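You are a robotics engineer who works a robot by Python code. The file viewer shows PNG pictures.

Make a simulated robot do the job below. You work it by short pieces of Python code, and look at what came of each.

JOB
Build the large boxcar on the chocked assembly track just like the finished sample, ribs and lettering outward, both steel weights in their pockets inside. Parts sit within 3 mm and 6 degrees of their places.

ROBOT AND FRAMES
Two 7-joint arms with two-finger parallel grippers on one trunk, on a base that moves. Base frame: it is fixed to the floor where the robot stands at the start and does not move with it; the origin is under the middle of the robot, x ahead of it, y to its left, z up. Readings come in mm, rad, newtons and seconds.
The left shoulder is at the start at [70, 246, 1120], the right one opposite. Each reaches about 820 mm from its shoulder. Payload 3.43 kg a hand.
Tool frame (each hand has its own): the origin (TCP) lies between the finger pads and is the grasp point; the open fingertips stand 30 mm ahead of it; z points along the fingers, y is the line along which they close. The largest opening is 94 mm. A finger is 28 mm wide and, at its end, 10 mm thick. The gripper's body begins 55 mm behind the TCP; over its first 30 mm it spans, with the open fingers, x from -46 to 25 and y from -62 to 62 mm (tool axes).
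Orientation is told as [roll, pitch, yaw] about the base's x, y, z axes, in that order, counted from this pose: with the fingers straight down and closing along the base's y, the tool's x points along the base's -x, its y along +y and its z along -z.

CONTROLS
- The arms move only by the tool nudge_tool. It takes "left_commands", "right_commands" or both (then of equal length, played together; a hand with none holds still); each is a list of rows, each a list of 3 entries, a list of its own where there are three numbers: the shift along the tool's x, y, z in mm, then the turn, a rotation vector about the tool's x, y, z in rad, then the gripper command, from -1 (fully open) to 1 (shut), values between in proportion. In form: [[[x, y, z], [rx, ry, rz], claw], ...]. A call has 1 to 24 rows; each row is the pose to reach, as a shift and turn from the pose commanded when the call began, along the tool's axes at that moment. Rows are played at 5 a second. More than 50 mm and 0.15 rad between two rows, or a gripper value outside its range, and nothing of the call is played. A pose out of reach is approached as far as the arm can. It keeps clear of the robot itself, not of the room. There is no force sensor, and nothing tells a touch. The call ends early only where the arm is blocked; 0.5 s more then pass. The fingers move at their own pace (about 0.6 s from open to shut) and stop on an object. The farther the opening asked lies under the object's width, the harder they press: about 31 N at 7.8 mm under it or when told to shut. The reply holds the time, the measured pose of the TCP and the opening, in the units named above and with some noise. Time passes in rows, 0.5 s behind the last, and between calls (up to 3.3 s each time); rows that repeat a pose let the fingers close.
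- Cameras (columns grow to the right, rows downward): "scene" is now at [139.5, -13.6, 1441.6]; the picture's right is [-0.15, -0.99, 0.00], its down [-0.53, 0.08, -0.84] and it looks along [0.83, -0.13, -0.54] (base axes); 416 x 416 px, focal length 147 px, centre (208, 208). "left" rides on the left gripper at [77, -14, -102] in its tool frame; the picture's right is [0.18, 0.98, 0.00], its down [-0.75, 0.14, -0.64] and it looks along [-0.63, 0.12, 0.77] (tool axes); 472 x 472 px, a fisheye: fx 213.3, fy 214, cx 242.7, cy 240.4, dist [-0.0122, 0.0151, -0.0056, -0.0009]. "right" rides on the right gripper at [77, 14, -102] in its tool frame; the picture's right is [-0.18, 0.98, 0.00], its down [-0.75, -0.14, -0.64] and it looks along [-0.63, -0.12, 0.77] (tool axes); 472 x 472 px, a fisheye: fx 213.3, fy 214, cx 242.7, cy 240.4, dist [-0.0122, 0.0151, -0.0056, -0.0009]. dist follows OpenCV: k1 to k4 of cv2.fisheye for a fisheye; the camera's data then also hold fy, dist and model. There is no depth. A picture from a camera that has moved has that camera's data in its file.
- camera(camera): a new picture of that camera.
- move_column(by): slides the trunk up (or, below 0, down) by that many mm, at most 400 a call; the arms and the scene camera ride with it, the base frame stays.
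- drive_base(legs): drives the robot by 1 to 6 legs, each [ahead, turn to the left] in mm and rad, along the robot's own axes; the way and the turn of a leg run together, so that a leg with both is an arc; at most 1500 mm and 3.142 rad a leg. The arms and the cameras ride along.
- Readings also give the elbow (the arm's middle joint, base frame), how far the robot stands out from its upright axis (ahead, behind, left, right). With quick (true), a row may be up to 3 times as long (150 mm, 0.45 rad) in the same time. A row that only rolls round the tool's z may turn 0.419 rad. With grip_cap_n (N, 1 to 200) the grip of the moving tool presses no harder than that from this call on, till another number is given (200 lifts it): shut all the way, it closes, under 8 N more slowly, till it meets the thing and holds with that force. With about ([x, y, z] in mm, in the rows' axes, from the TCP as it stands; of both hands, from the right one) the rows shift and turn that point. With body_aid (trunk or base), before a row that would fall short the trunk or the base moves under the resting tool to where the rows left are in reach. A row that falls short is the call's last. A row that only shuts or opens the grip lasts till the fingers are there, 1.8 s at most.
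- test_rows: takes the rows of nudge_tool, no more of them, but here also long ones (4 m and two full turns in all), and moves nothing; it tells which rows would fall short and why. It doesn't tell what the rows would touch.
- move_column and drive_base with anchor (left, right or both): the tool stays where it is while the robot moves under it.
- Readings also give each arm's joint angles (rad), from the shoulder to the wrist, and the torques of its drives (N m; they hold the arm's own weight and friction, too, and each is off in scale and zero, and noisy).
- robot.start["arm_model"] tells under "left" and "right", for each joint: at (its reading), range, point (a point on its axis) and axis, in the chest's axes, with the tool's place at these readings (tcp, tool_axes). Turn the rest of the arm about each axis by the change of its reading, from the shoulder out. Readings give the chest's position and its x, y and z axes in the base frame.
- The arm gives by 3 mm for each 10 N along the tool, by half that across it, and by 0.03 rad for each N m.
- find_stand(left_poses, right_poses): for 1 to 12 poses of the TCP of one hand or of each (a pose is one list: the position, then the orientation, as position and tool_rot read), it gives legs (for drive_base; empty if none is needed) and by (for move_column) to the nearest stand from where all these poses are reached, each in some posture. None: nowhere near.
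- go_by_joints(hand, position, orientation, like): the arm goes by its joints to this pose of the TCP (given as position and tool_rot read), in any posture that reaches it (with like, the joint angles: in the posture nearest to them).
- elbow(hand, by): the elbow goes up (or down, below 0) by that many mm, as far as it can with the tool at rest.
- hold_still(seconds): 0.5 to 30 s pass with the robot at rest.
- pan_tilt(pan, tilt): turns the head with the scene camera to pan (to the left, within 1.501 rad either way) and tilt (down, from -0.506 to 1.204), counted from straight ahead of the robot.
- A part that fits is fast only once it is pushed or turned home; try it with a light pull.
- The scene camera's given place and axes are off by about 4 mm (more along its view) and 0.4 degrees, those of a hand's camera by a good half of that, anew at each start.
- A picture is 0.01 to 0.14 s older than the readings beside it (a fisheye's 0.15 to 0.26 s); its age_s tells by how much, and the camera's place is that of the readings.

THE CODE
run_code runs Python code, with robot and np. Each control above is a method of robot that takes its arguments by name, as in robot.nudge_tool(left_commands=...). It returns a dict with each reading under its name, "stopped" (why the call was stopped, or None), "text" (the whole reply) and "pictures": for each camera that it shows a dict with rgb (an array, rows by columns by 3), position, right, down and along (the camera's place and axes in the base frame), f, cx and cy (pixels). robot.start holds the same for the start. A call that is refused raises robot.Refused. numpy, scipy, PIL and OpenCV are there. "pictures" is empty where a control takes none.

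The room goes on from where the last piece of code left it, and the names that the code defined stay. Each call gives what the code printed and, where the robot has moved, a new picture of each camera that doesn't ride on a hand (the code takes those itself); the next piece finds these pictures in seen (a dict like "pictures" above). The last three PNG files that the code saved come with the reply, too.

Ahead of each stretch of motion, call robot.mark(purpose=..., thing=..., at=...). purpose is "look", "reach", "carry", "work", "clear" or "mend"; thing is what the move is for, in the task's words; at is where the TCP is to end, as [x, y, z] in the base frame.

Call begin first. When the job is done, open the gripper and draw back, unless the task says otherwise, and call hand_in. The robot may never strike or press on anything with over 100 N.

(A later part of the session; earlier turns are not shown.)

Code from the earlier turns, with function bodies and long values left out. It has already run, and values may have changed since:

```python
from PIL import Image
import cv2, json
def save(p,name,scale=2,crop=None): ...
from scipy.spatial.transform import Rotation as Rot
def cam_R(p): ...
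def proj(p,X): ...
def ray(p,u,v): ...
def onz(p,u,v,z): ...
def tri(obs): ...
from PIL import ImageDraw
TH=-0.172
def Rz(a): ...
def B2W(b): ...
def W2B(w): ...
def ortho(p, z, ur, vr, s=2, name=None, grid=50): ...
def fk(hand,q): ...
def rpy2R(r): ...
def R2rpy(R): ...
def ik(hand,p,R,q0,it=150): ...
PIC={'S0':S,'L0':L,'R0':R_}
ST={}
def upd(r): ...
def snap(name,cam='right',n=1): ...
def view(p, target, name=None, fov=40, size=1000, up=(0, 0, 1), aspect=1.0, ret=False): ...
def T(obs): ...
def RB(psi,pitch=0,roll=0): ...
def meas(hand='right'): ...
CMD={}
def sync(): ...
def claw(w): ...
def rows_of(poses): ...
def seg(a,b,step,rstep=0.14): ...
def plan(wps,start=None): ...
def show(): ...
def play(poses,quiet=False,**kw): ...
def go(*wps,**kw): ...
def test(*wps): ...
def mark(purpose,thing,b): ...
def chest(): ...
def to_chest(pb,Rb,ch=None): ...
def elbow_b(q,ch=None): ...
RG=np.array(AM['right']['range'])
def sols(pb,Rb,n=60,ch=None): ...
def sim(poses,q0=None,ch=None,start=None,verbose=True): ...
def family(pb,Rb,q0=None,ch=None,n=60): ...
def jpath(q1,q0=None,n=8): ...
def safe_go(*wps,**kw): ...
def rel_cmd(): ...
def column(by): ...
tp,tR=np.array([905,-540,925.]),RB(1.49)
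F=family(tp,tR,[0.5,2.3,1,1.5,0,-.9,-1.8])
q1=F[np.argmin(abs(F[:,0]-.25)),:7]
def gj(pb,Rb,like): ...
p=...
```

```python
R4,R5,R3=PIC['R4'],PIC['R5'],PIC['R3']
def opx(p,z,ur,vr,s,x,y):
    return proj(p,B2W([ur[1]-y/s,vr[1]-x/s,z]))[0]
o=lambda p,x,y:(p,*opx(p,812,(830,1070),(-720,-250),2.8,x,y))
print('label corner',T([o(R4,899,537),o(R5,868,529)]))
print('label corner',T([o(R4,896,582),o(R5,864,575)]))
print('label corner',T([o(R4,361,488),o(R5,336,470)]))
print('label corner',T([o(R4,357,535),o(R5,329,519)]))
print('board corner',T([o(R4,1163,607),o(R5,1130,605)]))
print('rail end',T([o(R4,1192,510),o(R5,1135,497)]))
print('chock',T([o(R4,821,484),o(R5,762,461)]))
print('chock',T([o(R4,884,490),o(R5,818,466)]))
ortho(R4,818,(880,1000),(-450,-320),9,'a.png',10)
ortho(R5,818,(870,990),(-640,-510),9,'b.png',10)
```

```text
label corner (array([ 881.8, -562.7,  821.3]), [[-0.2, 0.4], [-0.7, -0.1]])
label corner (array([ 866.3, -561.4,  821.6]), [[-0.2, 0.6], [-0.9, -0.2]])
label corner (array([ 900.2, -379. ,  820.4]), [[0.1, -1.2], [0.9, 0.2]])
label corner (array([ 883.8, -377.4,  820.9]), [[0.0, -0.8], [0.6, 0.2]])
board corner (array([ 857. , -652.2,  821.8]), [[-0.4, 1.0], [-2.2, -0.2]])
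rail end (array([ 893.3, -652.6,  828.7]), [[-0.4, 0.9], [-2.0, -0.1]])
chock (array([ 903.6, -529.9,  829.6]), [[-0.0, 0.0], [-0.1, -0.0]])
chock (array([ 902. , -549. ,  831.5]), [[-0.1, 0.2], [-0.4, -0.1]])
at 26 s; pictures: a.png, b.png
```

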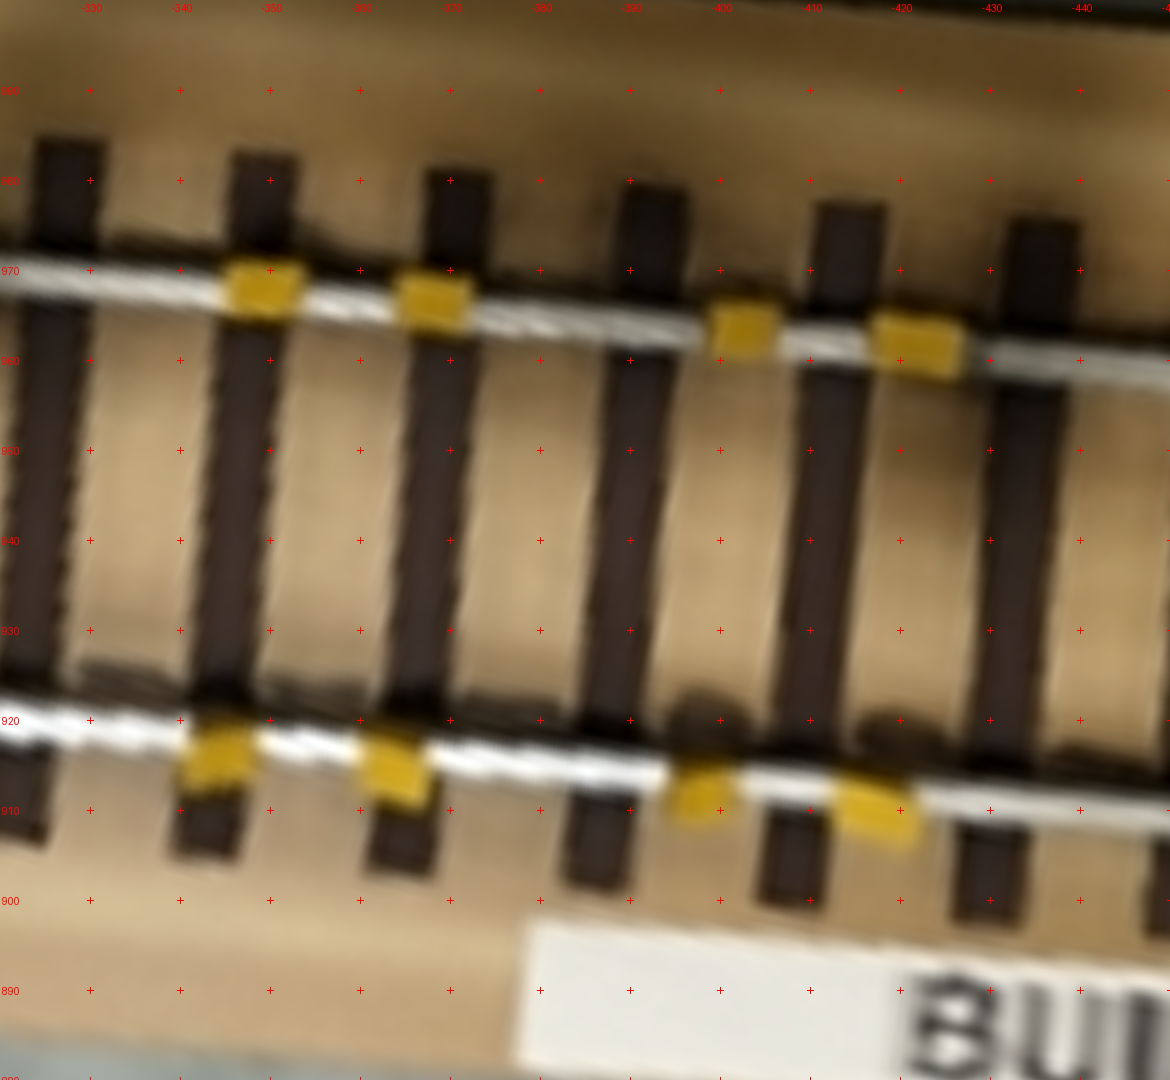

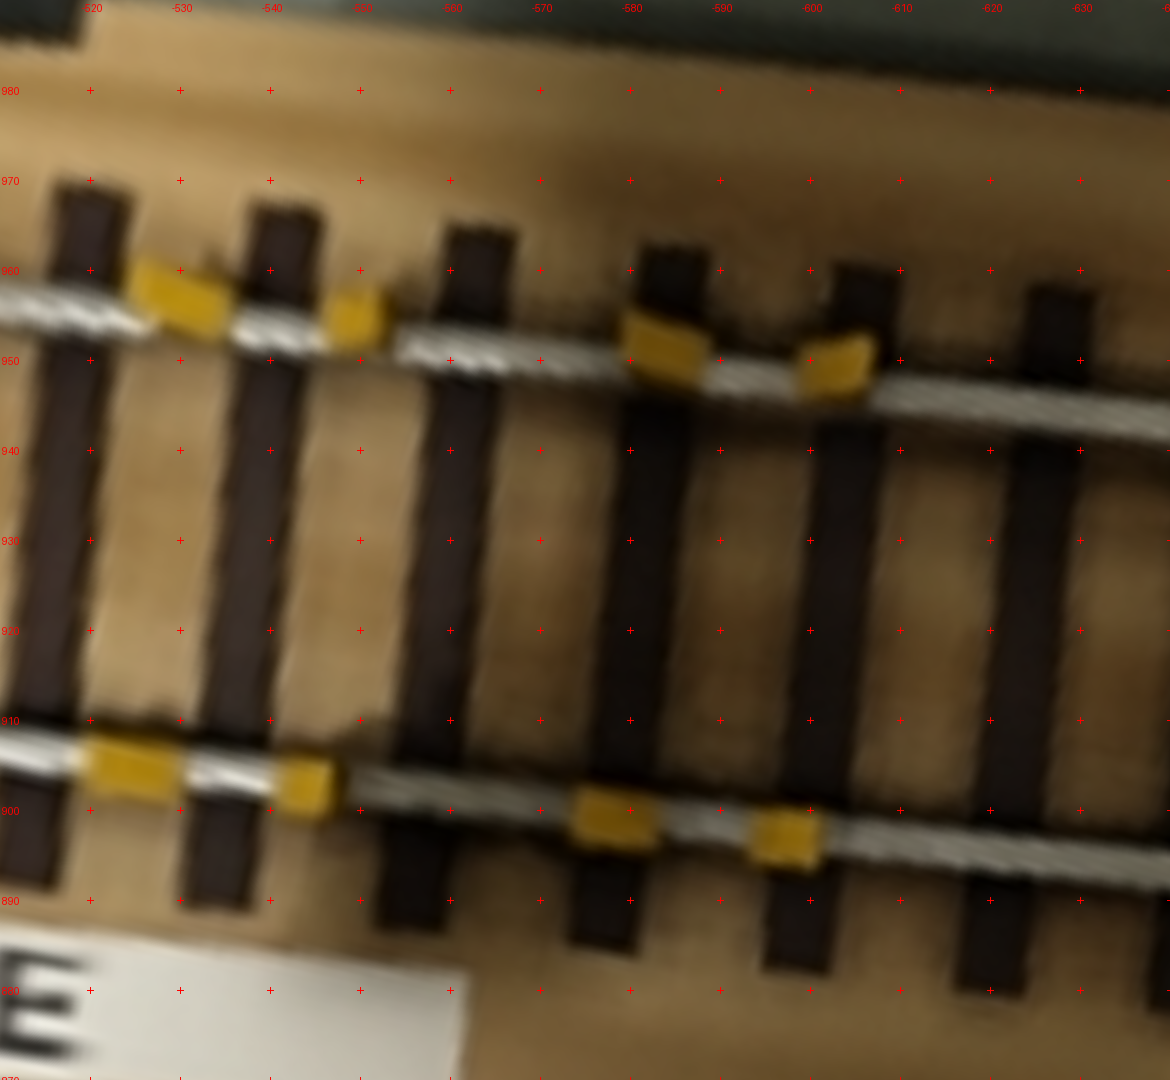

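```python
from scipy.optimize import least_squares
from scipy.ndimage import map_coordinates, gaussian_filter
HE=np.zeros(6)   # hand-eye correction in camera axes: shift mm, turn rad
# nominal mount
a_=np.radians(40); MR=np.array([[-.1846,.9828,0],[-.7529,-.1414,-.6428],[-.6317,-.1187,.7660]]); U_,_,V_=np.linalg.svd(MR); MR=U_@V_
MT=np.array([76.6,14.0,-101.7])
def fx(p,he=None):
    "picture in bench frame, with corrected mount"
    if isinstance(p,str): p=PIC[p]
    he=HE if he is None else he
    if p.get('model')!='fisheye' or p.get('left'): he=np.zeros(6)
    Rc=W2B(cam_R(p)); U,_,V=np.linalg.svd(Rc); Rc=U@V; C=W2B(p['position'])
    q=dict(p); q['Rt']=Rc.T@MR; q['pt']=C-q['Rt']@MT
    q['position']=C+Rc.T@he[:3]; Rc=Rot.from_rotvec(he[3:]).as_matrix().T@Rc
    q['right'],q['down'],q['along']=Rc
    return q
for k in('L0','L1'): PIC[k]['left']=True
def sample_img(p,X,H,W):
    q=(proj(p,X)-.5).astype(np.float32).reshape(H,W,2)
    return cv2.remap(p['rgb'],q[...,0],q[...,1],cv2.INTER_CUBIC)
def gam(im,g): return im if g==1 else (255*(im/255.)**g).astype(np.uint8)
def view(p,target,name=None,fov=40,size=1000,up=None,aspect=1.0,segs=None,pts=None,g=1):
    a=np.array(target,float)-p['position']; a/=np.linalg.norm(a)
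    up=(-p['down'] if abs(a[2])>2 else p['along']*0+[0,0,1.]) if up is None else np.array(up,float)
    r=np.cross(a,up); r/=np.linalg.norm(r); d=np.cross(a,r)
    W=size;H=int(size*aspect); f=W/2/np.tan(np.radians(fov/2))
    xx,yy=np.meshgrid((np.arange(W)+.5-W/2)/f,(np.arange(H)+.5-H/2)/f)
    im=gam(sample_img(p,p['position']+100*(a+xx.reshape(-1,1)*r+yy.reshape(-1,1)*d),H,W),g)
    V=dict(position=p['position'],right=r,down=d,along=a,f=f,cx=W/2,cy=H/2,src=p)
    im=np.ascontiguousarray(im)
    for s in segs or []:
        q=(proj(V,[s[0],s[1]])-.5)*16
        if np.abs(q).max()<1e6: cv2.line(im,tuple(int(x) for x in q[0]),tuple(int(x) for x in q[1]),s[2] if len(s)>2 and isinstance(s[2],tuple) else (255,0,255),1,cv2.LINE_AA,4)
    for X in pts if pts is not None else []:
        q=proj(V,X)[0]; cv2.drawMarker(im,(int(q[0]),int(q[1])),(255,0,0),cv2.MARKER_CROSS,12,1)
    V['rgb']=im
    if name: Image.fromarray(im).save(name)
    return V
def ortho(p,z,ur,vr,s=2,name=None,grid=50,F=None,g=1,segs=None):
    W=int((vr[1]-vr[0])*s);H=int((ur[1]-ur[0])*s)
    vv,uu=np.meshgrid(vr[1]-(np.arange(W)+.5)/s,ur[1]-(np.arange(H)+.5)/s)
    X=np.c_[uu.ravel(),vv.ravel(),np.full(uu.size,z)]
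    if F is not None: X=F(X)
    I=Image.fromarray(gam(sample_img(p,X,H,W),g))
    if grid:
        d=ImageDraw.Draw(I)
        for u in np.arange(np.ceil(ur[0]/grid)*grid,ur[1],grid):
            y=(ur[1]-u)*s; d.text((2,y-5),str(int(u)),fill=(255,0,0))
            for v in np.arange(np.ceil(vr[0]/grid)*grid,vr[1],grid):
                x=(vr[1]-v)*s; d.line((x-2,y,x+2,y),fill=(255,0,0)); d.line((x,y-2,x,y+2),fill=(255,0,0))
        for v in np.arange(np.ceil(vr[0]/grid)*grid,vr[1],grid):
            d.text(((vr[1]-v)*s-8,2),str(int(v)),fill=(255,0,0))
    if name: I.save(name)
    return I
def box(lo,hi,F=lambda x:x):
    c=[np.array([x,y,z],float) for x in(lo[0],hi[0]) for y in(lo[1],hi[1]) for z in(lo[2],hi[2])]
    return [(F(c[i]),F(c[j])) for i in range(8) for j in range(i) if bin(i^j).count('1')==1]
def toolF(p): return lambda x:p['pt']+np.asarray(x,float)@p['Rt'].T
p=fx('R3'); Ft=toolF(p)
sg=box([-14,47.05,-55],[14,57.05,30],Ft)+box([-14,-57.05,-55],[14,-47.05,30],Ft)
view(p,Ft([0,47,10]),'a.png',35,800,up=Ft([1,0,0])-Ft([0,0,0]),segs=sg,g=.6)
view(p,Ft([0,-47,10]),'b.png',35,800,up=Ft([1,0,0])-Ft([0,0,0]),segs=sg,g=.6)
for k in['R0','R1','R2','R3','R4','R5']: print(k,fx(k)['pt'],R2rpy(fx(k)['Rt'])*1000)
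```

```text
R0 [ 394.36 -156.69 1096.42] [  0.61   0.9  172.82]
R1 [ 613.48 -115.29 1096.1 ] [  2.01   0.89 178.69]
R2 [ 437.53   -5.25 1097.85] [   0.03   -1.96 1566.18]
R3 [714.52 -88.07 967.06] [   1.01    0.36 2782.86]
R4 [ 907.02 -347.95  941.03] [  -3.63   -1.   3047.37]
R5 [ 904.12 -537.98  917.4 ] [  -1.9    -2.29 1489.33]
at 26 s; pictures: a.png, b.png
```

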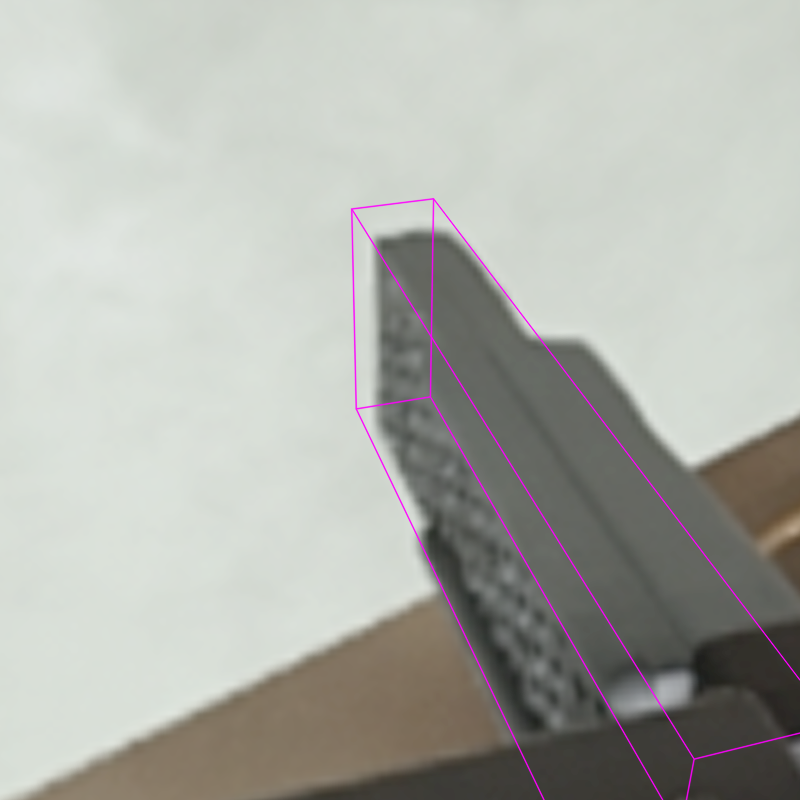

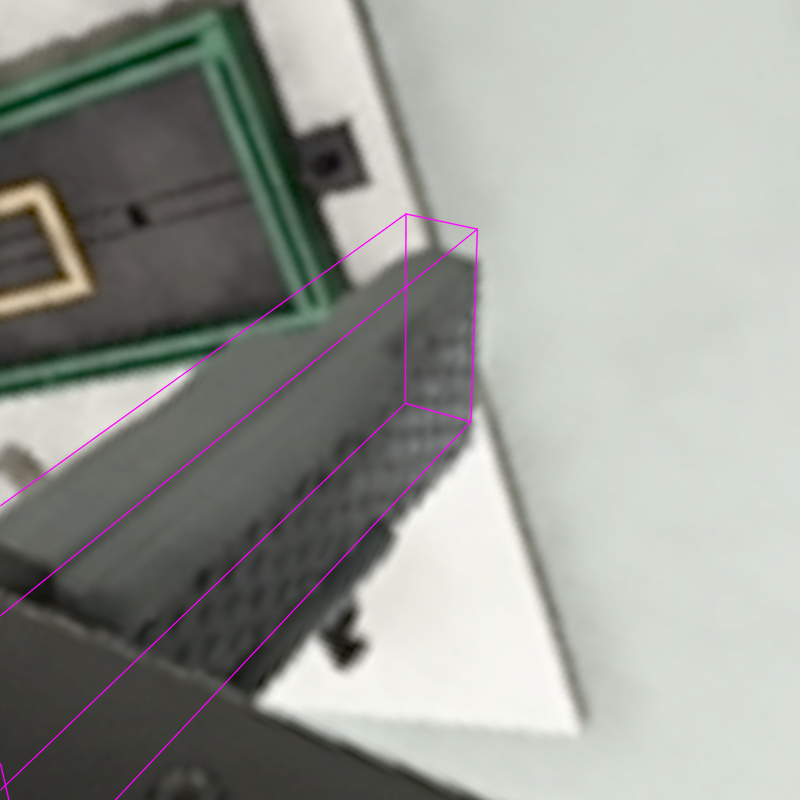

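```python
def hand_hides(p,X,w):
    "True where the ray from the camera to X meets the gripper"
    o=p['Rt'].T@(p['position']-p['pt']); d=(X-p['position'])@p['Rt']; hid=np.zeros(len(X),bool)
    for lo,hi in(([-17,w/2-3,-55],[17,w/2+13,32]),([-17,-w/2-13,-55],[17,-w/2+3,32]),([-17,w/2-3,-55],[19,w/2+21,5]),([-17,-w/2-21,-55],[19,-w/2+3,5]),([-48,-68,-200],[28,68,-52])):
        with np.errstate(divide='ignore',invalid='ignore'):
            t1=(np.array(lo)-o)/d; t2=(np.array(hi)-o)/d
        tn=np.minimum(t1,t2).max(1); tf=np.maximum(t1,t2).min(1); hid|=(tn<tf)&(tn<1)&(tf>0)
    return hid
def seg_pts(segs,ns):
    X=[];Tn=[]
    for s,n in zip(segs,ns):
        a,b=np.asarray(s[0],float),np.asarray(s[1],float); t=(np.arange(n)+.5)/n
        X.append(a+t[:,None]*(b-a)); Tn.append(np.tile((b-a)/np.linalg.norm(b-a),(n,1)))
    return np.vstack(X),np.vstack(Tn)
def find_edges(p,X,Tn,rad,w=94,pol=None,minc=3,feat=None):
    q=proj(p,X); t=proj(p,X+Tn*.3)-q; t/=np.linalg.norm(t,axis=1,keepdims=True)+1e-12; n=np.c_[-t[:,1],t[:,0]]
    ss=np.arange(-rad-1,rad+1.01,.25); im=p['rgb'].astype(float)
    if feat is not None: im=feat(im)[...,None]
    prof=0
    for k in(-.7,0,.7):
        c=q[:,None,:]+n[:,None,:]*ss[None,:,None]+k*t[:,None,:]-.5
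        prof=prof+np.stack([map_coordinates(im[...,j],[c[...,1],c[...,0]],order=3,mode='nearest') for j in range(im.shape[2])],-1)/3
    g=(prof[:,4:]-prof[:,:-4]); s2=ss[2:-2]; m=np.sqrt((g**2).mean(-1))
    if pol is not None:   # pol: 3D direction toward the brighter side (zero: either)
        sgn=np.sign(((proj(p,X+pol*.3)-q)*n).sum(1))*(np.abs(pol).sum(1)>0); m=np.where(g.mean(-1)*sgn[:,None]<0,0,m)
    mw=m*np.exp(-.5*(s2/(rad*1.2))**2); i=np.clip(mw.argmax(1),1,len(s2)-2); r=np.arange(len(X))
    for _ in range(3):
        i=np.clip(i+np.where(m[r,i+1]>m[r,i],1,np.where(m[r,i-1]>m[r,i],-1,0)),1,len(s2)-2)
    a,b,c=m[r,i-1],m[r,i],m[r,i+1]; off=s2[i]+.25*np.clip(.5*(a-c)/(a-2*b+c-1e-9),-1,1)
    ok=(b>minc)&(np.abs(off)<rad+.2)&(np.hypot(q[:,0]-p['cx'],q[:,1]-p['cy'])<226)
    if w is not None: ok&=~hand_hides(p,X,w)
    return q+n*off[:,None],n,ok,b
def fit(model,x0,pics,free=None,prior=None,rads=(3,2,1.5,1.2),sp=2.,he=False,verbose=True,feat=None,minc=3,poses=None):
    "model(x,pic)->segments (A,B[,bright side]); x0: dict; pics: list of (name,opening)"
    x=dict(x0); free=list(x0) if free is None else free; prior=prior or {}; h=HE.copy(); dp=np.zeros((len(pics),6))
    def cam(i,h,dp):
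        p=fx(pics[i][0],h)
        if poses:
            p['position']=p['position']+dp[i,:3]; Rc=cam_R(p)@Rot.from_rotvec(dp[i,3:]).as_matrix().T; p['right'],p['down'],p['along']=Rc
        return p
    for rad in rads:
        D=[]
        for i,(nm,w) in enumerate(pics):
            p=cam(i,h,dp); p['name']=nm; p['x0']=dict(x); sg=model(x,p); ns=[max(1,int(np.linalg.norm(np.subtract(s[1],s[0]))/sp)) for s in sg]
            X,Tn=seg_pts(sg,ns); pol=np.vstack([np.tile(s[2] if len(s)>2 and s[2] is not None else np.zeros(3),(n,1)) for s,n in zip(sg,ns)])
            e,n,ok,b=find_edges(p,X,Tn,rad,w,pol,minc,feat); D.append((p,ns,e,n,ok))
        def unpack(z):
            xx=dict(x); xx.update(zip(free,z[:len(free)])); k=len(free)
            hh=z[k:k+6]*[1,1,1,1e-3,1e-3,1e-3] if he else h; k+=6*he
            return xx,hh,(z[k:].reshape(-1,6)*[1,1,1,1e-3,1e-3,1e-3] if poses else dp)
        def res(z,split=False):
            xx,hh,dd=unpack(z); out=[]
            for i,(p0,ns,e,n,ok) in enumerate(D):
                X,_=seg_pts(model(xx,p0),ns); out.append((((proj(cam(i,hh,dd),X)-e)*n).sum(1))[ok])
            if split: return out
            pr=[(xx[k]-x0[k])/s*.5 for k,s in prior.items() if k in free]
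            if he: pr+=list(hh/[2,2,2,.004,.004,.004]*.5)
            if poses: pr+=list((dd/np.array([poses[0]]*3+[poses[1]]*3)*.5).ravel())
            return np.r_[np.concatenate(out),pr]
        z0=np.r_[[x[k] for k in free],h*[1,1,1,1e3,1e3,1e3] if he else [],(dp*[1,1,1,1e3,1e3,1e3]).ravel() if poses else []]
        s=least_squares(res,z0,loss='soft_l1',f_scale=.4,x_scale='jac',max_nfev=15); x,h,dp=unpack(s.x)
    rr=res(s.x,True)
    if verbose:
        print({k:round(float(x[k]),4 if abs(x[k])<4 else 2) for k in free}); print('  n',[len(r) for r in rr],'med|r|',[round(float(np.median(np.abs(r))),2) if len(r) else None for r in rr])
        if he: print('  HE',h*[1,1,1,1e3,1e3,1e3])
        if poses: print(dp*[1,1,1,1e3,1e3,1e3])
    return (x,h) if he else x
def frame(x,pre=''):
    R=Rz(x[pre+'yaw'])
    if pre+'rx' in x: R=R@Rot.from_rotvec([x[pre+'rx'],x[pre+'ry'],0]).as_matrix()
    o=np.array([x[pre+'u'],x[pre+'v'],x[pre+'z']]); return (lambda a:o+np.asarray(a,float)@R.T),R,o
def track_model(x,p):
    F,R,o=frame(x); F0,R0_,o0=frame(p.get('x0',x)); c=R0_.T@(p['position']-o0); sg=[]
    eu,ev=R[:,0],R[:,1]; th=x['th']; hl=x['tl']/2
    for i in range(17):
        b=(i-8)*x['pitch']; b0=(i-8)*21.3
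        for s in(-1,1):
            z=0 if (c[1]-b0)*s>0 else th; y=b+s*x['tw']/2
            sg.append((F([-11,y,z]),F([11,y,z]),ev*s))
            z=0 if (c[0]-s*38)*s>0 else th
            sg.append((F([s*hl,b-2,z]),F([s*hl,b+2,z]),eu*s))
    a0,a1,b0,b1=x['la0'],x['la1'],x['lb0'],x['lb1']
    sg+=[(F([a0+2,b0,.3]),F([a1-2,b0,.3]),ev),(F([a0+2,b1,.3]),F([a1-2,b1,.3]),-ev),(F([a1,b0+2,.3]),F([a1,b1-2,.3]),-eu)]
    for s in(-1,1):
        if (c[0]-s*60)*s<0: sg.append((F([s*x['bw']/2,-180,0]),F([s*x['bw']/2,-95,0]),None)); sg.append((F([s*x['bw']/2,95,0]),F([s*x['bw']/2,180,0]),None))
        if (c[1]-s*182)*s<0: sg.append((F([-55,s*x['bl']/2,0]),F([-30,s*x['bl']/2,0]),None)); sg.append((F([55,s*x['bl']/2,0]),F([30,s*x['bl']/2,0]),None))
    return sg
TK=dict(u=933,v=-472.5,z=821,yaw=-.097,pitch=21.3,tw=7.5,tl=77,th=1.,la0=-58,la1=-42,lb0=-92,lb1=92,bw=119,bl=368)
for nm in('R4','R5'):
    p=fx(nm); view(p,[933,-400 if nm=='R4' else -560,821],nm+'.png',75,1100,up=[1,0,0],aspect=.6,segs=[s[:2] for s in track_model(TK,p)])
```

```text
at 26 s; pictures: R4.png, R5.png
```

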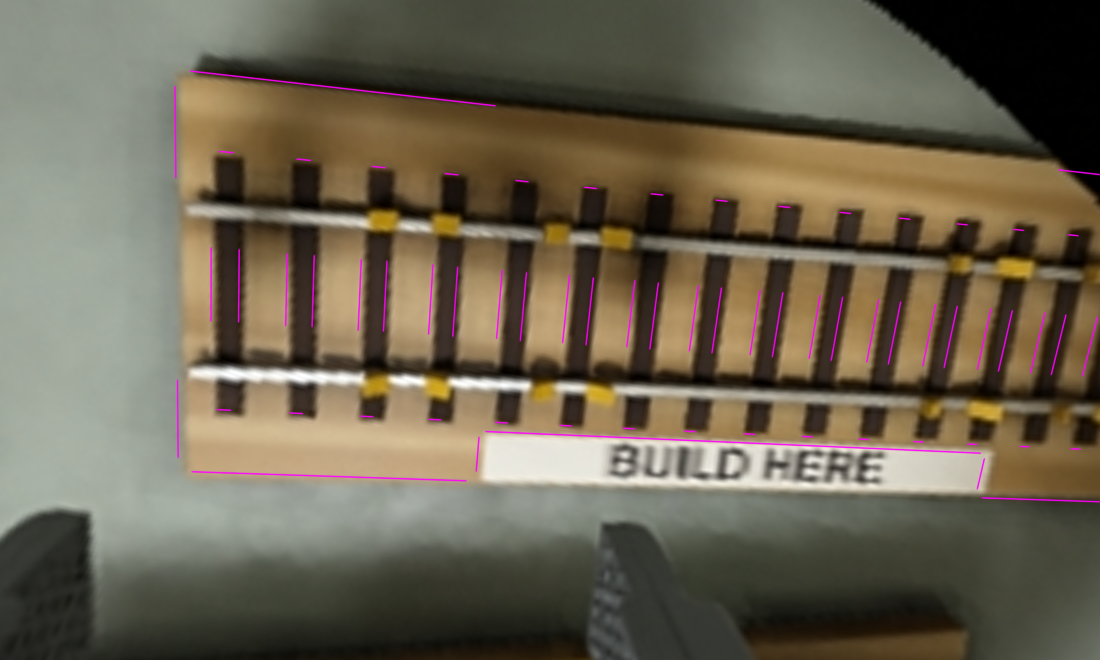

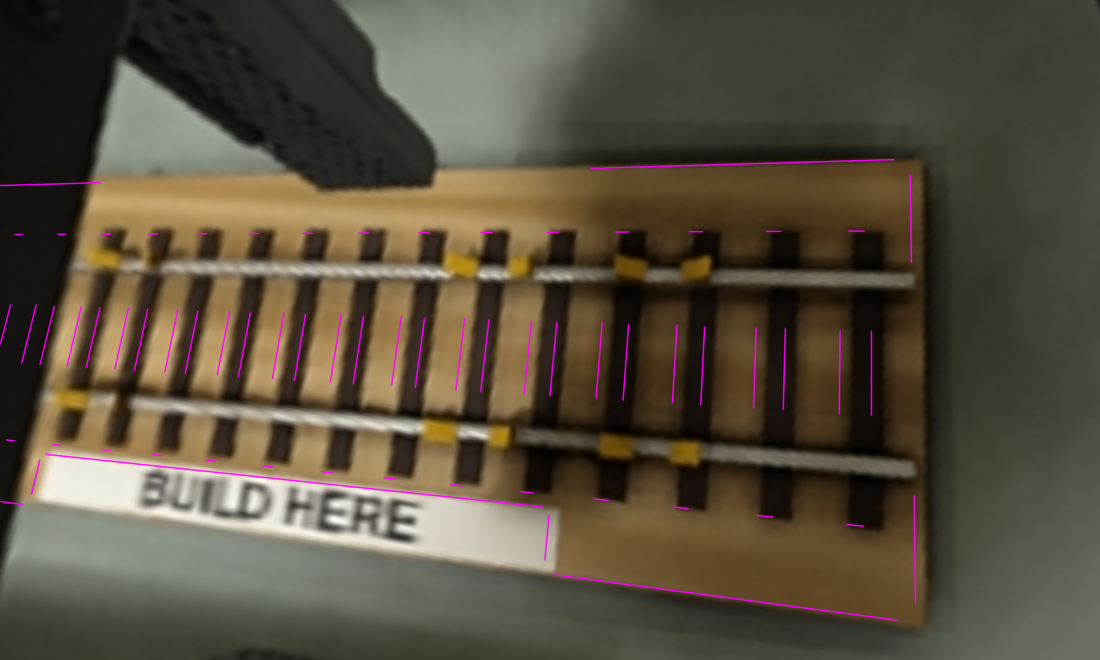

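```python
TK['v']=-474.7
pics=[('R4',94),('R5',94)]
x=fit(track_model,TK,pics,prior={'th':.7})
x2,h=fit(track_model,x,pics,prior={'th':.7},he=True,rads=(2,1.5,1.2))
x3=fit(track_model,x,pics,prior={'th':.7},poses=(1,.003),rads=(2,1.5,1.2))
```

```text
{'u': 932.6, 'v': -474.77, 'z': 819.94, 'yaw': -0.0932, 'pitch': 21.44, 'tw': 7.72, 'tl': 77.53, 'th': 1.6874, 'la0': -62.22, 'la1': -41.77, 'lb0': -92.31, 'lb1': 92.38, 'bw': 119.99, 'bl': 369.48}
  n [647, 458] med|r| [0.21, 0.3]
{'u': 933.07, 'v': -474.37, 'z': 819.51, 'yaw': -0.09, 'pitch': 21.52, 'tw': 7.8, 'tl': 78.0, 'th': 1.6207, 'la0': -41.07, 'la1': -42.05, 'lb0': -92.59, 'lb1': 92.81, 'bw': 120.71, 'bl': 371.25}
  n [617, 434] med|r| [0.16, 0.23]
  HE [-0.08 -0.29 -0.9  -3.08 -2.7  -1.8 ]
{'u': 931.73, 'v': -473.45, 'z': 818.62, 'yaw': -0.0933, 'pitch': 21.51, 'tw': 7.73, 'tl': 77.99, 'th': 1.83, 'la0': -53.37, 'la1': -42.84, 'lb0': -92.98, 'lb1': 92.87, 'bw': 121.07, 'bl': 371.15}
  n [620, 452] med|r| [0.11, 0.12]
[[ 0.01 -0.02 -0.35  5.5   3.05 -8.2 ]
 [-0.02  0.01  0.36  0.69  3.76 12.2 ]]
at 26 s; pictures: none, as the robot has not moved
```

```python
TK=dict(x3); TK['la0']=-58.5
for nm in('R4','R5','tmp'):
    print(nm,R2rpy(fx(nm)['Rt'])*1000,fx(nm)['pt'])
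    y=dict(TK,rx=0.,ry=0.)
    fit(track_model,y,[(nm,94)],free=['u','v','z','yaw','rx','ry'],rads=(3,2,1.5,1.2))
print(np.abs(PIC['tmp']['rgb'].astype(float)-PIC['R5']['rgb']).mean())
print(PIC['R5']['right'],PIC['R5']['age_s'],PIC['tmp']['age_s'])
```

```text
R4 [  -3.63   -1.   3047.37] [ 907.02 -347.95  941.03]
{'u': 933.23, 'v': -475.04, 'z': 819.43, 'yaw': -0.0851, 'rx': -0.0057, 'ry': -0.0062}
  n [601] med|r| [0.1]
R5 [  -1.9    -2.29 1489.33] [ 904.12 -537.98  917.4 ]
{'u': 934.22, 'v': -474.19, 'z': 818.34, 'yaw': -0.106, 'rx': 0.0004, 'ry': -0.0094}
  n [440] med|r| [0.11]
tmp [  -2.23   -1.16 1490.35] [ 904.23 -537.84  917.52]
{'u': 932.84, 'v': -471.51, 'z': 818.77, 'yaw': -0.0855, 'rx': 0.0009, 'ry': -0.0091}
  n [440] med|r| [0.1]
5.34438439624629
[-0.91  0.43 -0.  ] 0.225 0.234
at 26 s; pictures: none, as the robot has not moved
```

```python
PIC['R5']=PIC['tmp']
TK['yaw']=-.085; TK['v']=-473.5
fr=[k for k in TK if k!='la0']
x=fit(track_model,TK,pics,free=fr,prior={'th':.7})
x2,h=fit(track_model,x,pics,free=fr,prior={'th':.7},he=True,rads=(2,1.5,1.2))
x3=fit(track_model,x,pics,free=fr,prior={'th':.7},poses=(1,.003),rads=(2,1.5,1.2))
```

```text
{'u': 933.17, 'v': -473.7, 'z': 821.76, 'yaw': -0.0912, 'pitch': 21.23, 'tw': 7.46, 'tl': 76.71, 'th': 2.2411, 'la1': -42.37, 'lb0': -92.21, 'lb1': 91.55, 'bw': 119.13, 'bl': 365.91}
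  n [611, 441] med|r| [0.24, 0.23]
{'u': 933.22, 'v': -472.71, 'z': 821.82, 'yaw': -0.0856, 'pitch': 21.24, 'tw': 7.65, 'tl': 76.99, 'th': 1.7455, 'la1': -42.31, 'lb0': -92.0, 'lb1': 91.81, 'bw': 119.47, 'bl': 366.27}
  n [633, 453] med|r| [0.11, 0.13]
  HE [ 0.2   0.24  0.2  -2.66 -3.65 -2.49]
{'u': 932.47, 'v': -472.77, 'z': 820.56, 'yaw': -0.0856, 'pitch': 21.34, 'tw': 7.69, 'tl': 77.36, 'th': 1.7494, 'la1': -42.49, 'lb0': -92.36, 'lb1': 92.23, 'bw': 120.09, 'bl': 368.16}
  n [609, 441] med|r| [0.11, 0.12]
[[-0.38  0.17 -0.21  5.69  3.35 -0.51]
 [ 0.38 -0.17  0.21  0.28  2.17 -0.4 ]]
at 26 s; pictures: none, as the robot has not moved
```

```python
def finger_segs(x,p,w=94.1):
    Ft=toolF(p); sg=[]; hw=x['fw']; ex,ey,ez=p['Rt'].T
    for s in(-1,1):
        y=s*w/2
        sg.append((Ft([-9,y,30]),Ft([9,y,30]),-s*ey))
        sg.append((Ft([hw,y+s*1.5,30]),Ft([hw,y+s*6.5,30]),ex))
        sg.append((Ft([-hw,y,28]),Ft([-hw,y,20]),-ex))
    return sg
def cal_model(x,p):
    return finger_segs(x,p) if p['name']=='R3' else track_model(x,p)
x0=dict(x2,fw=13.)
HE=np.r_[MR@np.array([0,-1,3.]),h[3:]]
x4,h4=fit(cal_model,x0,pics+[('R3',None)],free=fr+['fw'],prior={'th':.7},he=True,rads=(3,2,1.5,1.2),sp=1.)
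print('tool-frame shift',MR.T@h4[:3])
HE=h4
p=fx('R3'); Ft=toolF(p); hw=x4['fw']
sg=box([-hw,47.05,-55],[hw,57.05,30],Ft)+box([-hw,-57.05,-55],[hw,-47.05,30],Ft)
a=view(p,Ft([0,47,10]),None,35,650,up=p['Rt'][:,0],segs=sg,g=.6)['rgb']
b=view(p,Ft([0,-47,10]),None,35,650,up=p['Rt'][:,0],segs=sg,g=.6)['rgb']
Image.fromarray(np.hstack([b,a])).save('a.png')
```

```text
{'u': 935.05, 'v': -473.02, 'z': 815.59, 'yaw': -0.0846, 'pitch': 21.54, 'tw': 7.76, 'tl': 78.08, 'th': 1.7469, 'la1': -42.91, 'lb0': -93.27, 'lb1': 93.13, 'bw': 121.18, 'bl': 371.46, 'fw': 13.39}
  n [1257, 981, 56] med|r| [0.11, 0.13, 0.16]
  HE [-1.8  -3.11  1.62 -1.29 -2.4  -2.72]
tool-frame shift [ 1.65 -1.52  3.24]
at 26 s; pictures: a.png
```

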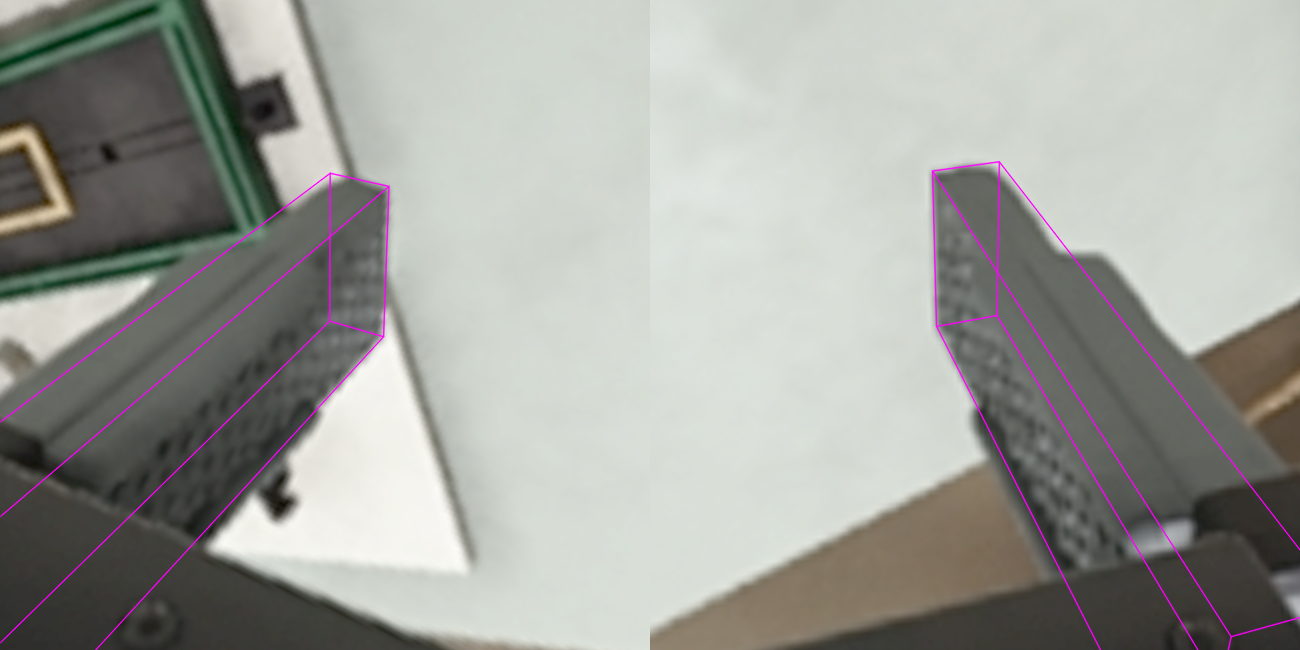

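```python
TK={k:v for k,v in x4.items() if k!='fw'}
def smooth(pts,R1=None,w=None,step=46,blend=60,rspan=(0,1),start=None,gspan=0.,end_step=None):
    "flowing path through pts; the turn is spread over rspan of its length"
    p0,Ra,g0=start or (CMD['p'],CMD['R'],CMD['g']); P_=[np.array(p0,float)]+[np.array(p,float) for p in pts]; D=[P_[0]]
    for i in range(1,len(P_)-1):
        a,b,c=P_[i-1:i+2]; la,lc=np.linalg.norm(a-b),np.linalg.norm(c-b)
        A_=b+(a-b)/la*min(blend,la/2); C_=b+(c-b)/lc*min(blend,lc/2)
        D+=[(1-t)**2*A_+2*t*(1-t)*b+t*t*C_ for t in np.linspace(0,1,12)]
    D=np.array(D+[P_[-1]]); s=np.r_[0,np.cumsum(np.linalg.norm(np.diff(D,axis=0),axis=1))]; Ls=s[-1]
    rv=np.zeros(3) if R1 is None else (R1 if np.shape(R1)==(3,) else Rot.from_matrix(R1@Ra.T).as_rotvec()); ang=np.linalg.norm(rv)
    ss=np.linspace(0,Ls,2001); f=np.clip((ss/Ls-rspan[0])/(rspan[1]-rspan[0]),0,1)
    st=np.full(2000,float(step)) if end_step is None else np.minimum(step,end_step+.55*(Ls-ss[1:]))
    cost=np.r_[0,np.cumsum(np.maximum(np.diff(ss)/st,np.diff(f)*ang/.14))]; n=max(1,int(np.ceil(cost[-1])))
    out=[]
    for k in range(1,n+1):
        sk=np.interp(cost[-1]*k/n,cost,ss); fk_=np.interp(sk,ss,f)
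        out.append((np.array([np.interp(sk,s,D[:,j]) for j in range(3)]),Rot.from_rotvec(rv*fk_).as_matrix()@Ra,g0 if w is None or sk/Ls<gspan else claw(w)))
    return out
def checked(ps,minm=0.032,**kw):
    o=sim(ps,verbose=False)
    if o[:,9].min()<1130 or o[:,10].max()>1 or o[:,11].min()<minm:
        print('NOT PLAYED'); print(o); raise RuntimeError('path check')
    ok=play(ps,**kw)
    if not ok: raise RuntimeError('stopped')
def look(name,n=2,cam='right'):
    upd(robot.hold_still(seconds=.5)); p=snap(name,cam,n); p['w']=ST['right_gripper_width']; p['read']=meas(); p['cmd']=(CMD['p'].copy(),CMD['R'].copy())
    q=fx(p); print(name,'cam tcp',q['pt'],'rpy',R2rpy(q['Rt'])*1000,'off cmd',q['pt']-CMD['p'],Rot.from_matrix(q['Rt']@CMD['R'].T).as_rotvec()*1000,'w',p['w'])
    return q
for dv in(300,400,500):
    ps=smooth([[900,-480,1000],[720,-130,1000],[660,311-dv,900],[633,311-dv,840]],RB(0))
    o=sim(ps); print(dv,o[[len(o)//3,2*len(o)//3,-1]])
    F=family([633,311-dv,840],RB(0),o[-1,:7]); print(F[::6])
```

```text
sim end q [ 0.12  1.46  2.52  1.95 -1.5  -1.36  2.43] elbow [ 747.17 -269.82 1174.35] min elbow z 1174 max err 80.2 min margin 0.03
300 [[  -0.29    2.54    1.53    2.13    0.73   -0.7    -1.26  650.91 -237.62 1433.24   47.02    0.03]
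 [   0.42    2.39    2.08    2.29   -0.94   -0.93    1.31  677.9  -365.3  1403.09    0.      0.18]
 [   0.12    1.46    2.52    1.95   -1.5    -1.36    2.43  747.17 -269.82 1174.35    0.      0.05]]
[[   0.16    1.46    2.47    1.95   -1.5    -1.35    2.43  747.35 -268.86 1176.06    0.09]
 [   0.4     1.49    2.21    1.95   -1.49   -1.32    2.43  747.96 -264.5  1183.68    0.35]
 [   0.65    1.5     1.95    1.95   -1.48   -1.3     2.43  748.22 -261.42 1188.89    0.57]
 [   0.9     1.5     1.69    1.95   -1.48   -1.28    2.43  748.32 -258.86 1193.12    0.57]
 [   1.15    1.5     1.43    1.95   -1.47   -1.26    2.43  748.33 -256.42 1197.08    0.57]
 [   1.4     1.5     1.17    1.95   -1.47   -1.24    2.42  748.26 -253.77 1201.31    0.57]
 [   1.65    1.49    0.92    1.95   -1.46   -1.22    2.42  748.03 -250.44 1206.49    0.57]
 [   1.89    1.46    0.65    1.95   -1.46   -1.18    2.42  747.44 -245.45 1214.04    0.57]
 [   2.12    1.41    0.39    1.95   -1.44   -1.12    2.41  745.51 -235.84 1227.85    0.57]
 [   2.29    1.27    0.15    1.95   -1.39   -0.97    2.38  737.35 -213.23 1257.08    0.57]]
sim end q [-0.3   1.98  2.54  2.23 -1.66 -0.71  2.48] elbow [ 734.   -246.82 1308.62] min elbow z 1309 max err 85.2 min margin 0.03
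400 [[  -0.22    2.54    1.51    2.11    0.63   -0.68   -1.17  650.79 -252.97 1437.12   43.37    0.03]
 [   0.37    2.45    2.05    2.32   -0.91   -0.84    1.29  665.82 -360.62 1418.11    0.      0.12]
 [  -0.3     1.98    2.54    2.23   -1.66   -0.71    2.48  734.   -246.82 1308.62    0.02    0.03]]
[[  -0.26    1.96    2.51    2.23   -1.66   -0.74    2.47  736.32 -252.56 1304.43    0.06]
 [  -0.01    1.86    2.31    2.23   -1.65   -0.86    2.46  744.96 -279.25 1283.      0.25]
 [   0.26    1.81    2.09    2.23   -1.65   -0.95    2.45  748.57 -296.7  1267.16    0.29]
 [   0.52    1.79    1.85    2.23   -1.66   -1.01    2.44  750.09 -309.51 1254.51    0.29]
 [   0.79    1.78    1.61    2.23   -1.66   -1.07    2.43  750.55 -320.23 1243.2     0.29]
 [   1.05    1.78    1.38    2.23   -1.66   -1.12    2.43  750.24 -330.37 1231.82    0.29]
 [   1.31    1.8     1.14    2.23   -1.66   -1.18    2.42  749.02 -341.17 1218.91    0.29]
 [   1.58    1.84    0.91    2.23   -1.66   -1.26    2.42  746.19 -354.05 1202.26    0.29]
 [   1.84    1.92    0.7     2.23   -1.67   -1.36    2.4   739.63 -370.96 1177.85    0.29]
 [   2.08    2.05    0.54    2.23   -1.68   -1.52    2.39  724.26 -392.75 1140.16    0.29]]
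sim end q [ 0.13  2.05  1.89  2.42 -2.06 -0.6   2.58] elbow [ 731.09 -304.4  1329.67] min elbow z 1330 max err 86.4 min margin 0.03
500 [[  -0.21    2.54    1.5     2.1     0.62   -0.68   -1.17  650.75 -256.   1437.76   40.16    0.03]
 [   0.41    2.48    2.      2.35   -0.93   -0.83    1.26  660.56 -371.17 1419.85    0.      0.09]
 [   0.13    2.05    1.89    2.42   -2.06   -0.6     2.58  731.09 -304.4  1329.67    0.      0.09]]
[[  -0.36    2.19    2.24    2.42   -2.38   -0.38    2.97  710.81 -229.52 1354.11    0.04]
 [  -0.18    2.12    2.12    2.42   -2.21   -0.46    2.77  721.48 -260.91 1345.82    0.09]
 [   0.05    2.06    1.95    2.42   -2.09   -0.56    2.62  729.31 -293.85 1334.09    0.09]
 [   0.34    2.03    1.72    2.42   -2.     -0.68    2.51  733.81 -329.45 1317.84    0.09]
 [   0.6     2.02    1.51    2.42   -1.95   -0.78    2.44  734.21 -357.74 1302.07    0.09]
 [   0.87    2.04    1.3     2.42   -1.92   -0.89    2.38  731.48 -385.72 1283.65    0.09]
 [   1.13    2.09    1.09    2.42   -1.89   -1.      2.32  724.62 -415.05 1260.75    0.09]
 [   1.38    2.18    0.91    2.42   -1.86   -1.15    2.27  711.2  -446.57 1230.68    0.09]
 [   1.62    2.31    0.77    2.42   -1.84   -1.32    2.21  687.51 -478.45 1191.16    0.09]
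 [   1.83    2.49    0.68    2.42   -1.83   -1.53    2.14  650.74 -504.61 1143.12    0.08]]
at 26 s; pictures: none, as the robot has not moved
```

```python
for dv in(300,380,450):
  for via in([[940,-250,930],[860,-20,930]],[[960,-250,930],[900,20,930]]):
    ps=smooth(via+[[660,311-dv+30,900],[633,311-dv,840]],RB(0),blend=120)
    print(dv,via); o=sim(ps); print(o[[len(o)//3,2*len(o)//3]])
```

```text
300 [[940, -250, 930], [860, -20, 930]]
sim end q [-0.79  2.54  2.54  2.07 -0.78 -0.29  1.9 ] elbow [ 641.19 -119.29 1363.89] min elbow z 1346 max err 177.9 min margin 0.03
[[   0.05    2.21    1.73    1.6    -0.11   -0.75   -0.38  711.32 -301.95 1369.66    0.      0.36]
 [  -0.62    2.43    2.53    1.67   -0.01   -0.67    0.58  663.41 -158.04 1376.75    0.      0.04]]
300 [[960, -250, 930], [900, 20, 930]]
sim end q [-0.79  2.54  2.54  2.07 -0.78 -0.29  1.9 ] elbow [ 641.19 -119.24 1363.84] min elbow z 1338 max err 177.9 min margin 0.03
[[   0.09    2.15    1.73    1.48   -0.13   -0.82   -0.38  719.57 -306.49 1354.61    0.      0.42]
 [  -0.75    2.38    2.54    1.42    0.15   -0.82    0.44  673.4  -145.62 1349.44   10.31    0.03]]
380 [[940, -250, 930], [860, -20, 930]]
sim end q [-0.85  2.54  2.54  2.22 -1.02  0.02  1.96] elbow [ 641.23 -111.73 1353.85] min elbow z 1346 max err 100.2 min margin 0.03
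[[   0.14    2.21    1.61    1.6    -0.1    -0.74   -0.51  710.76 -319.58 1369.07    0.      0.35]
 [  -0.55    2.41    2.45    1.71   -0.03   -0.65    0.5   670.25 -173.83 1381.02    0.      0.12]]
380 [[960, -250, 930], [900, 20, 930]]
sim end q [-0.84  2.54  2.54  2.22 -0.93  0.02  1.87] elbow [ 641.23 -111.96 1354.17] min elbow z 1338 max err 100.0 min margin 0.03
[[   0.09    2.15    1.72    1.49   -0.13   -0.82   -0.38  719.45 -307.54 1354.78    0.      0.41]
 [  -0.63    2.31    2.54    1.48   -0.06   -0.8     0.55  687.33 -171.7  1353.85   10.28    0.03]]
450 [[940, -250, 930], [860, -20, 930]]
sim end q [-0.79  2.54  2.54  2.34 -0.26  0.17  0.94] elbow [ 641.18 -120.12 1364.93] min elbow z 1346 max err 23.3 min margin 0.03
[[   0.14    2.21    1.61    1.6    -0.1    -0.74   -0.51  710.79 -319.19 1369.08    0.      0.35]
 [  -0.51    2.42    2.41    1.78   -0.04   -0.6     0.47  667.24 -178.9  1388.59    0.      0.14]]
450 [[960, -250, 930], [900, 20, 930]]
sim end q [-0.79  2.54  2.54  2.34 -0.28  0.17  0.97] elbow [ 641.18 -119.69 1364.39] min elbow z 1338 max err 23.5 min margin 0.03
[[   0.08    2.15    1.74    1.48   -0.13   -0.83   -0.37  719.67 -305.7  1354.48    0.      0.42]
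 [  -0.54    2.3     2.52    1.58   -0.17   -0.75    0.61  689.61 -185.67 1362.2     0.      0.05]]
at 26 s; pictures: none, as the robot has not moved
```

```python
def ik_j1(pb,Rb,j1,q0,ch=None):
    pc,Rc=to_chest(pb,Rb,ch); q=np.array(q0,float); q[0]=j1
    for _ in range(200):
        pp,RR,pts,axs=fk('right',q); e=np.r_[(pc-pp)/300,Rot.from_matrix(Rc@RR.T).as_rotvec()]
        if np.linalg.norm(e)<1e-4: break
        J=np.vstack([np.cross(axs,pp-pts).T/300,axs.T])[:,1:]; dq=J.T@np.linalg.solve(J@J.T+1e-4*np.eye(6),e); q[1:]+=dq*min(1,.2/np.abs(dq).max())
    return q,np.linalg.norm(e)
def posture(pb,Rb,j1=.9,ch=None,q0=None,p0=None):
    "follow an arc round the shoulder with joint 1 fixed, to stay on the present branch"
    q=np.array(ST['right_joint angles'] if q0 is None else q0,float); c,A=ch or chest()
    pp,RR,_,_=fk('right',q); pa=W2B(c+A@pp); Ra=Rz(-TH)@A@RR; sh=W2B(c+A@[69.9,-246.2,0])
    def cyl(p): d=p-sh; return np.array([np.hypot(d[0],d[1]),np.arctan2(d[1],d[0]),p[2]])
    a,b=cyl(pa),cyl(np.array(pb,float)); rv=Rot.from_matrix(Rb@Ra.T).as_rotvec(); j0=q[0]
    for s in np.linspace(0,1,13)[1:]:
        r,an,z=a+(b-a)*s; q,e=ik_j1([sh[0]+r*np.cos(an),sh[1]+r*np.sin(an),z],Rot.from_rotvec(rv*s).as_matrix()@Ra,j0+(j1-j0)*s,q,ch)
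    if q[6]>3.0: q[6]-=2*np.pi
    if q[6]<-3.0: q[6]+=2*np.pi
    print('posture',q,'err %.4f'%e,'margin %.2f'%np.minimum(q-RG[:,0],RG[:,1]-q).min(),'elbow',elbow_b(q,ch))
    return q
def jpath(q1,q0=None,n=8,ch=None):
    q0=np.array(ST['right_joint angles'] if q0 is None else q0); c,A=ch or chest()
    for s in np.linspace(0,1,n+1):
        q=q0+(q1-q0)*s; p,R,_,_=fk('right',q); print(W2B(c+A@p).round(),'tilt %.0f'%np.degrees(np.arccos(min(1,-(A@R)[2,2]))),'psi %.2f'%R2rpy(Rz(-TH)@A@R)[2],'elbow z %.0f'%elbow_b(q,ch)[2])
def base_pose():
    c,A=chest(); b=W2B(c); return b[0],b[1],np.arctan2(A[1,0],A[0,0])-TH
def ch_at(v,dz=0):
    c,A=chest(); return c+B2W([0,v-base_pose()[1],dz]),A
U_BASE=216.; H_BASE=1.566
def drive_to(v):
    u0,v0,h0=base_pose(); c0,A0=chest(); pc,Rc=rel_cmd(); d=v-v0
    ug=U_BASE+(v+365)*np.cos(H_BASE); e=(ug-u0)-d*np.cos((h0+H_BASE)/2)
    if abs(e)>7 and abs(d)>150:
        t=float(np.clip(-2*e/d,-.08,.08)); legs=[[d/2,t+(H_BASE-h0)/2],[d/2,-t+(H_BASE-h0)/2]]
    else: legs=[[d,(H_BASE-h0) if abs(H_BASE-h0)>.01 else 0.]]
    r=upd(robot.drive_base(legs=[[float(a),float(b)] for a,b in legs]))
    if r['stopped']: print(r['text'])
    c,A=chest(); CMD['p']=W2B(c+A@pc); CMD['R']=Rz(-TH)@A@Rc
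    print('base',np.round(base_pose(),3),'legs',np.round(legs,3).tolist(),'tcp',meas()[0])
    if r['stopped']: raise RuntimeError('drive stopped')
print(base_pose())
ch=ch_at(-20); q1=posture([650,311,915],RB(0),.9,ch); jpath(q1,ch=ch)
```

```text
(np.float64(214.53923555111186), np.float64(-366.1841837233614), np.float64(1.5645616721824307))
posture [ 0.9   1.79  1.8   2.18 -1.33 -1.35  2.38] err 0.0000 margin 0.33 elbow [ 750.02   23.87 1247.41]
[ 904. -192.  918.] tilt 0 psi 1.49 elbow z 1336
[ 887. -107.  889.] tilt 7 psi 1.29 elbow z 1325
[861. -30. 870.] tilt 13 psi 1.12 elbow z 1315
[830.  40. 860.] tilt 17 psi 0.96 elbow z 1304
[796. 103. 857.] tilt 18 psi 0.78 elbow z 1292
[760. 161. 861.] tilt 18 psi 0.60 elbow z 1281
[724. 214. 872.] tilt 14 psi 0.41 elbow z 1270
[688. 264. 890.] tilt 8 psi 0.21 elbow z 1258
[650. 311. 915.] tilt 0 psi 0.00 elbow z 1247
at 26 s; pictures: none, as the robot has not moved
```

```python
import io,contextlib
def quiet(f,*a,**k):
    with contextlib.redirect_stdout(io.StringIO()): return f(*a,**k)
for j1 in(.7,1.0,1.2):
  for dv in(380,460):
    p0=np.array([922,-590,860.]); q0=quiet(posture,p0,RB(-.085),j1); st=(p0,RB(-.085),-1)
    ps=smooth([[922,-590,920],[900,-250,920],[760,311-dv,910],[650,311-dv,900],[633,311-dv,840]],RB(0),blend=100,start=st)
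    print(j1,dv,q0); o=sim(ps,q0,start=st)
for dv in(380,460,520):
    ps=smooth([[900,-250,920],[760,311-dv,910],[650,311-dv,900],[633,311-dv,840]],RB(0),blend=100)
    print('now',dv); o=sim(ps)
```

```text
0.7 380 [ 0.7   1.62 -0.1   1.08  1.61 -1.21 -0.69]
sim end q [-0.85  2.54  2.54  2.22 -0.99  0.02  1.93] elbow [ 641.23 -111.8  1353.96] min elbow z 1238 max err 100.2 min margin 0.03
0.7 460 [ 0.7   1.62 -0.1   1.08  1.61 -1.21 -0.69]
sim end q [-0.72  2.45  2.54  2.36  0.16  0.2   0.43] elbow [ 660.52 -141.81 1364.59] min elbow z 1235 max err 16.3 min margin 0.03
1.0 380 [ 1.    1.97  0.13  1.04  0.81 -0.98 -0.47]
sim end q [-0.85  2.54  2.54  2.22 -0.99  0.02  1.93] elbow [ 641.23 -111.8  1353.96] min elbow z 1289 max err 100.2 min margin 0.03
1.0 460 [ 1.    1.97  0.13  1.04  0.81 -0.98 -0.47]
sim end q [-0.72  2.45  2.54  2.36  0.13  0.19  0.46] elbow [ 659.65 -140.74 1364.64] min elbow z 1288 max err 15.7 min margin 0.03
1.2 380 [ 1.2   2.29  0.51  1.04 -0.06 -0.94 -0.09]
sim end q [-0.85  2.54  2.54  2.22 -1.    0.02  1.94] elbow [ 641.23 -111.77 1353.91] min elbow z 1299 max err 100.2 min margin 0.03
1.2 460 [ 1.2   2.29  0.51  1.04 -0.06 -0.94 -0.09]
sim end q [-0.78  2.52  2.54  2.36 -0.26  0.2   0.9 ] elbow [ 644.57 -123.45 1364.73] min elbow z 1298 max err 12.2 min margin 0.03
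now 380
sim end q [-0.84  2.54  2.54  2.22 -0.91  0.01  1.85] elbow [ 641.23 -112.01 1354.24] min elbow z 1349 max err 100.0 min margin 0.03
now 460
sim end q [-0.72  2.45  2.54  2.36  0.14  0.19  0.45] elbow [ 659.95 -141.11 1364.62] min elbow z 1348 max err 13.7 min margin 0.03
now 520
sim end q [-0.49  2.26  2.26  2.45  0.17  0.33  0.09] elbow [ 699.99 -204.95 1358.99] min elbow z 1349 max err 12.6 min margin 0.03
at 26 s; pictures: none, as the robot has not moved
```

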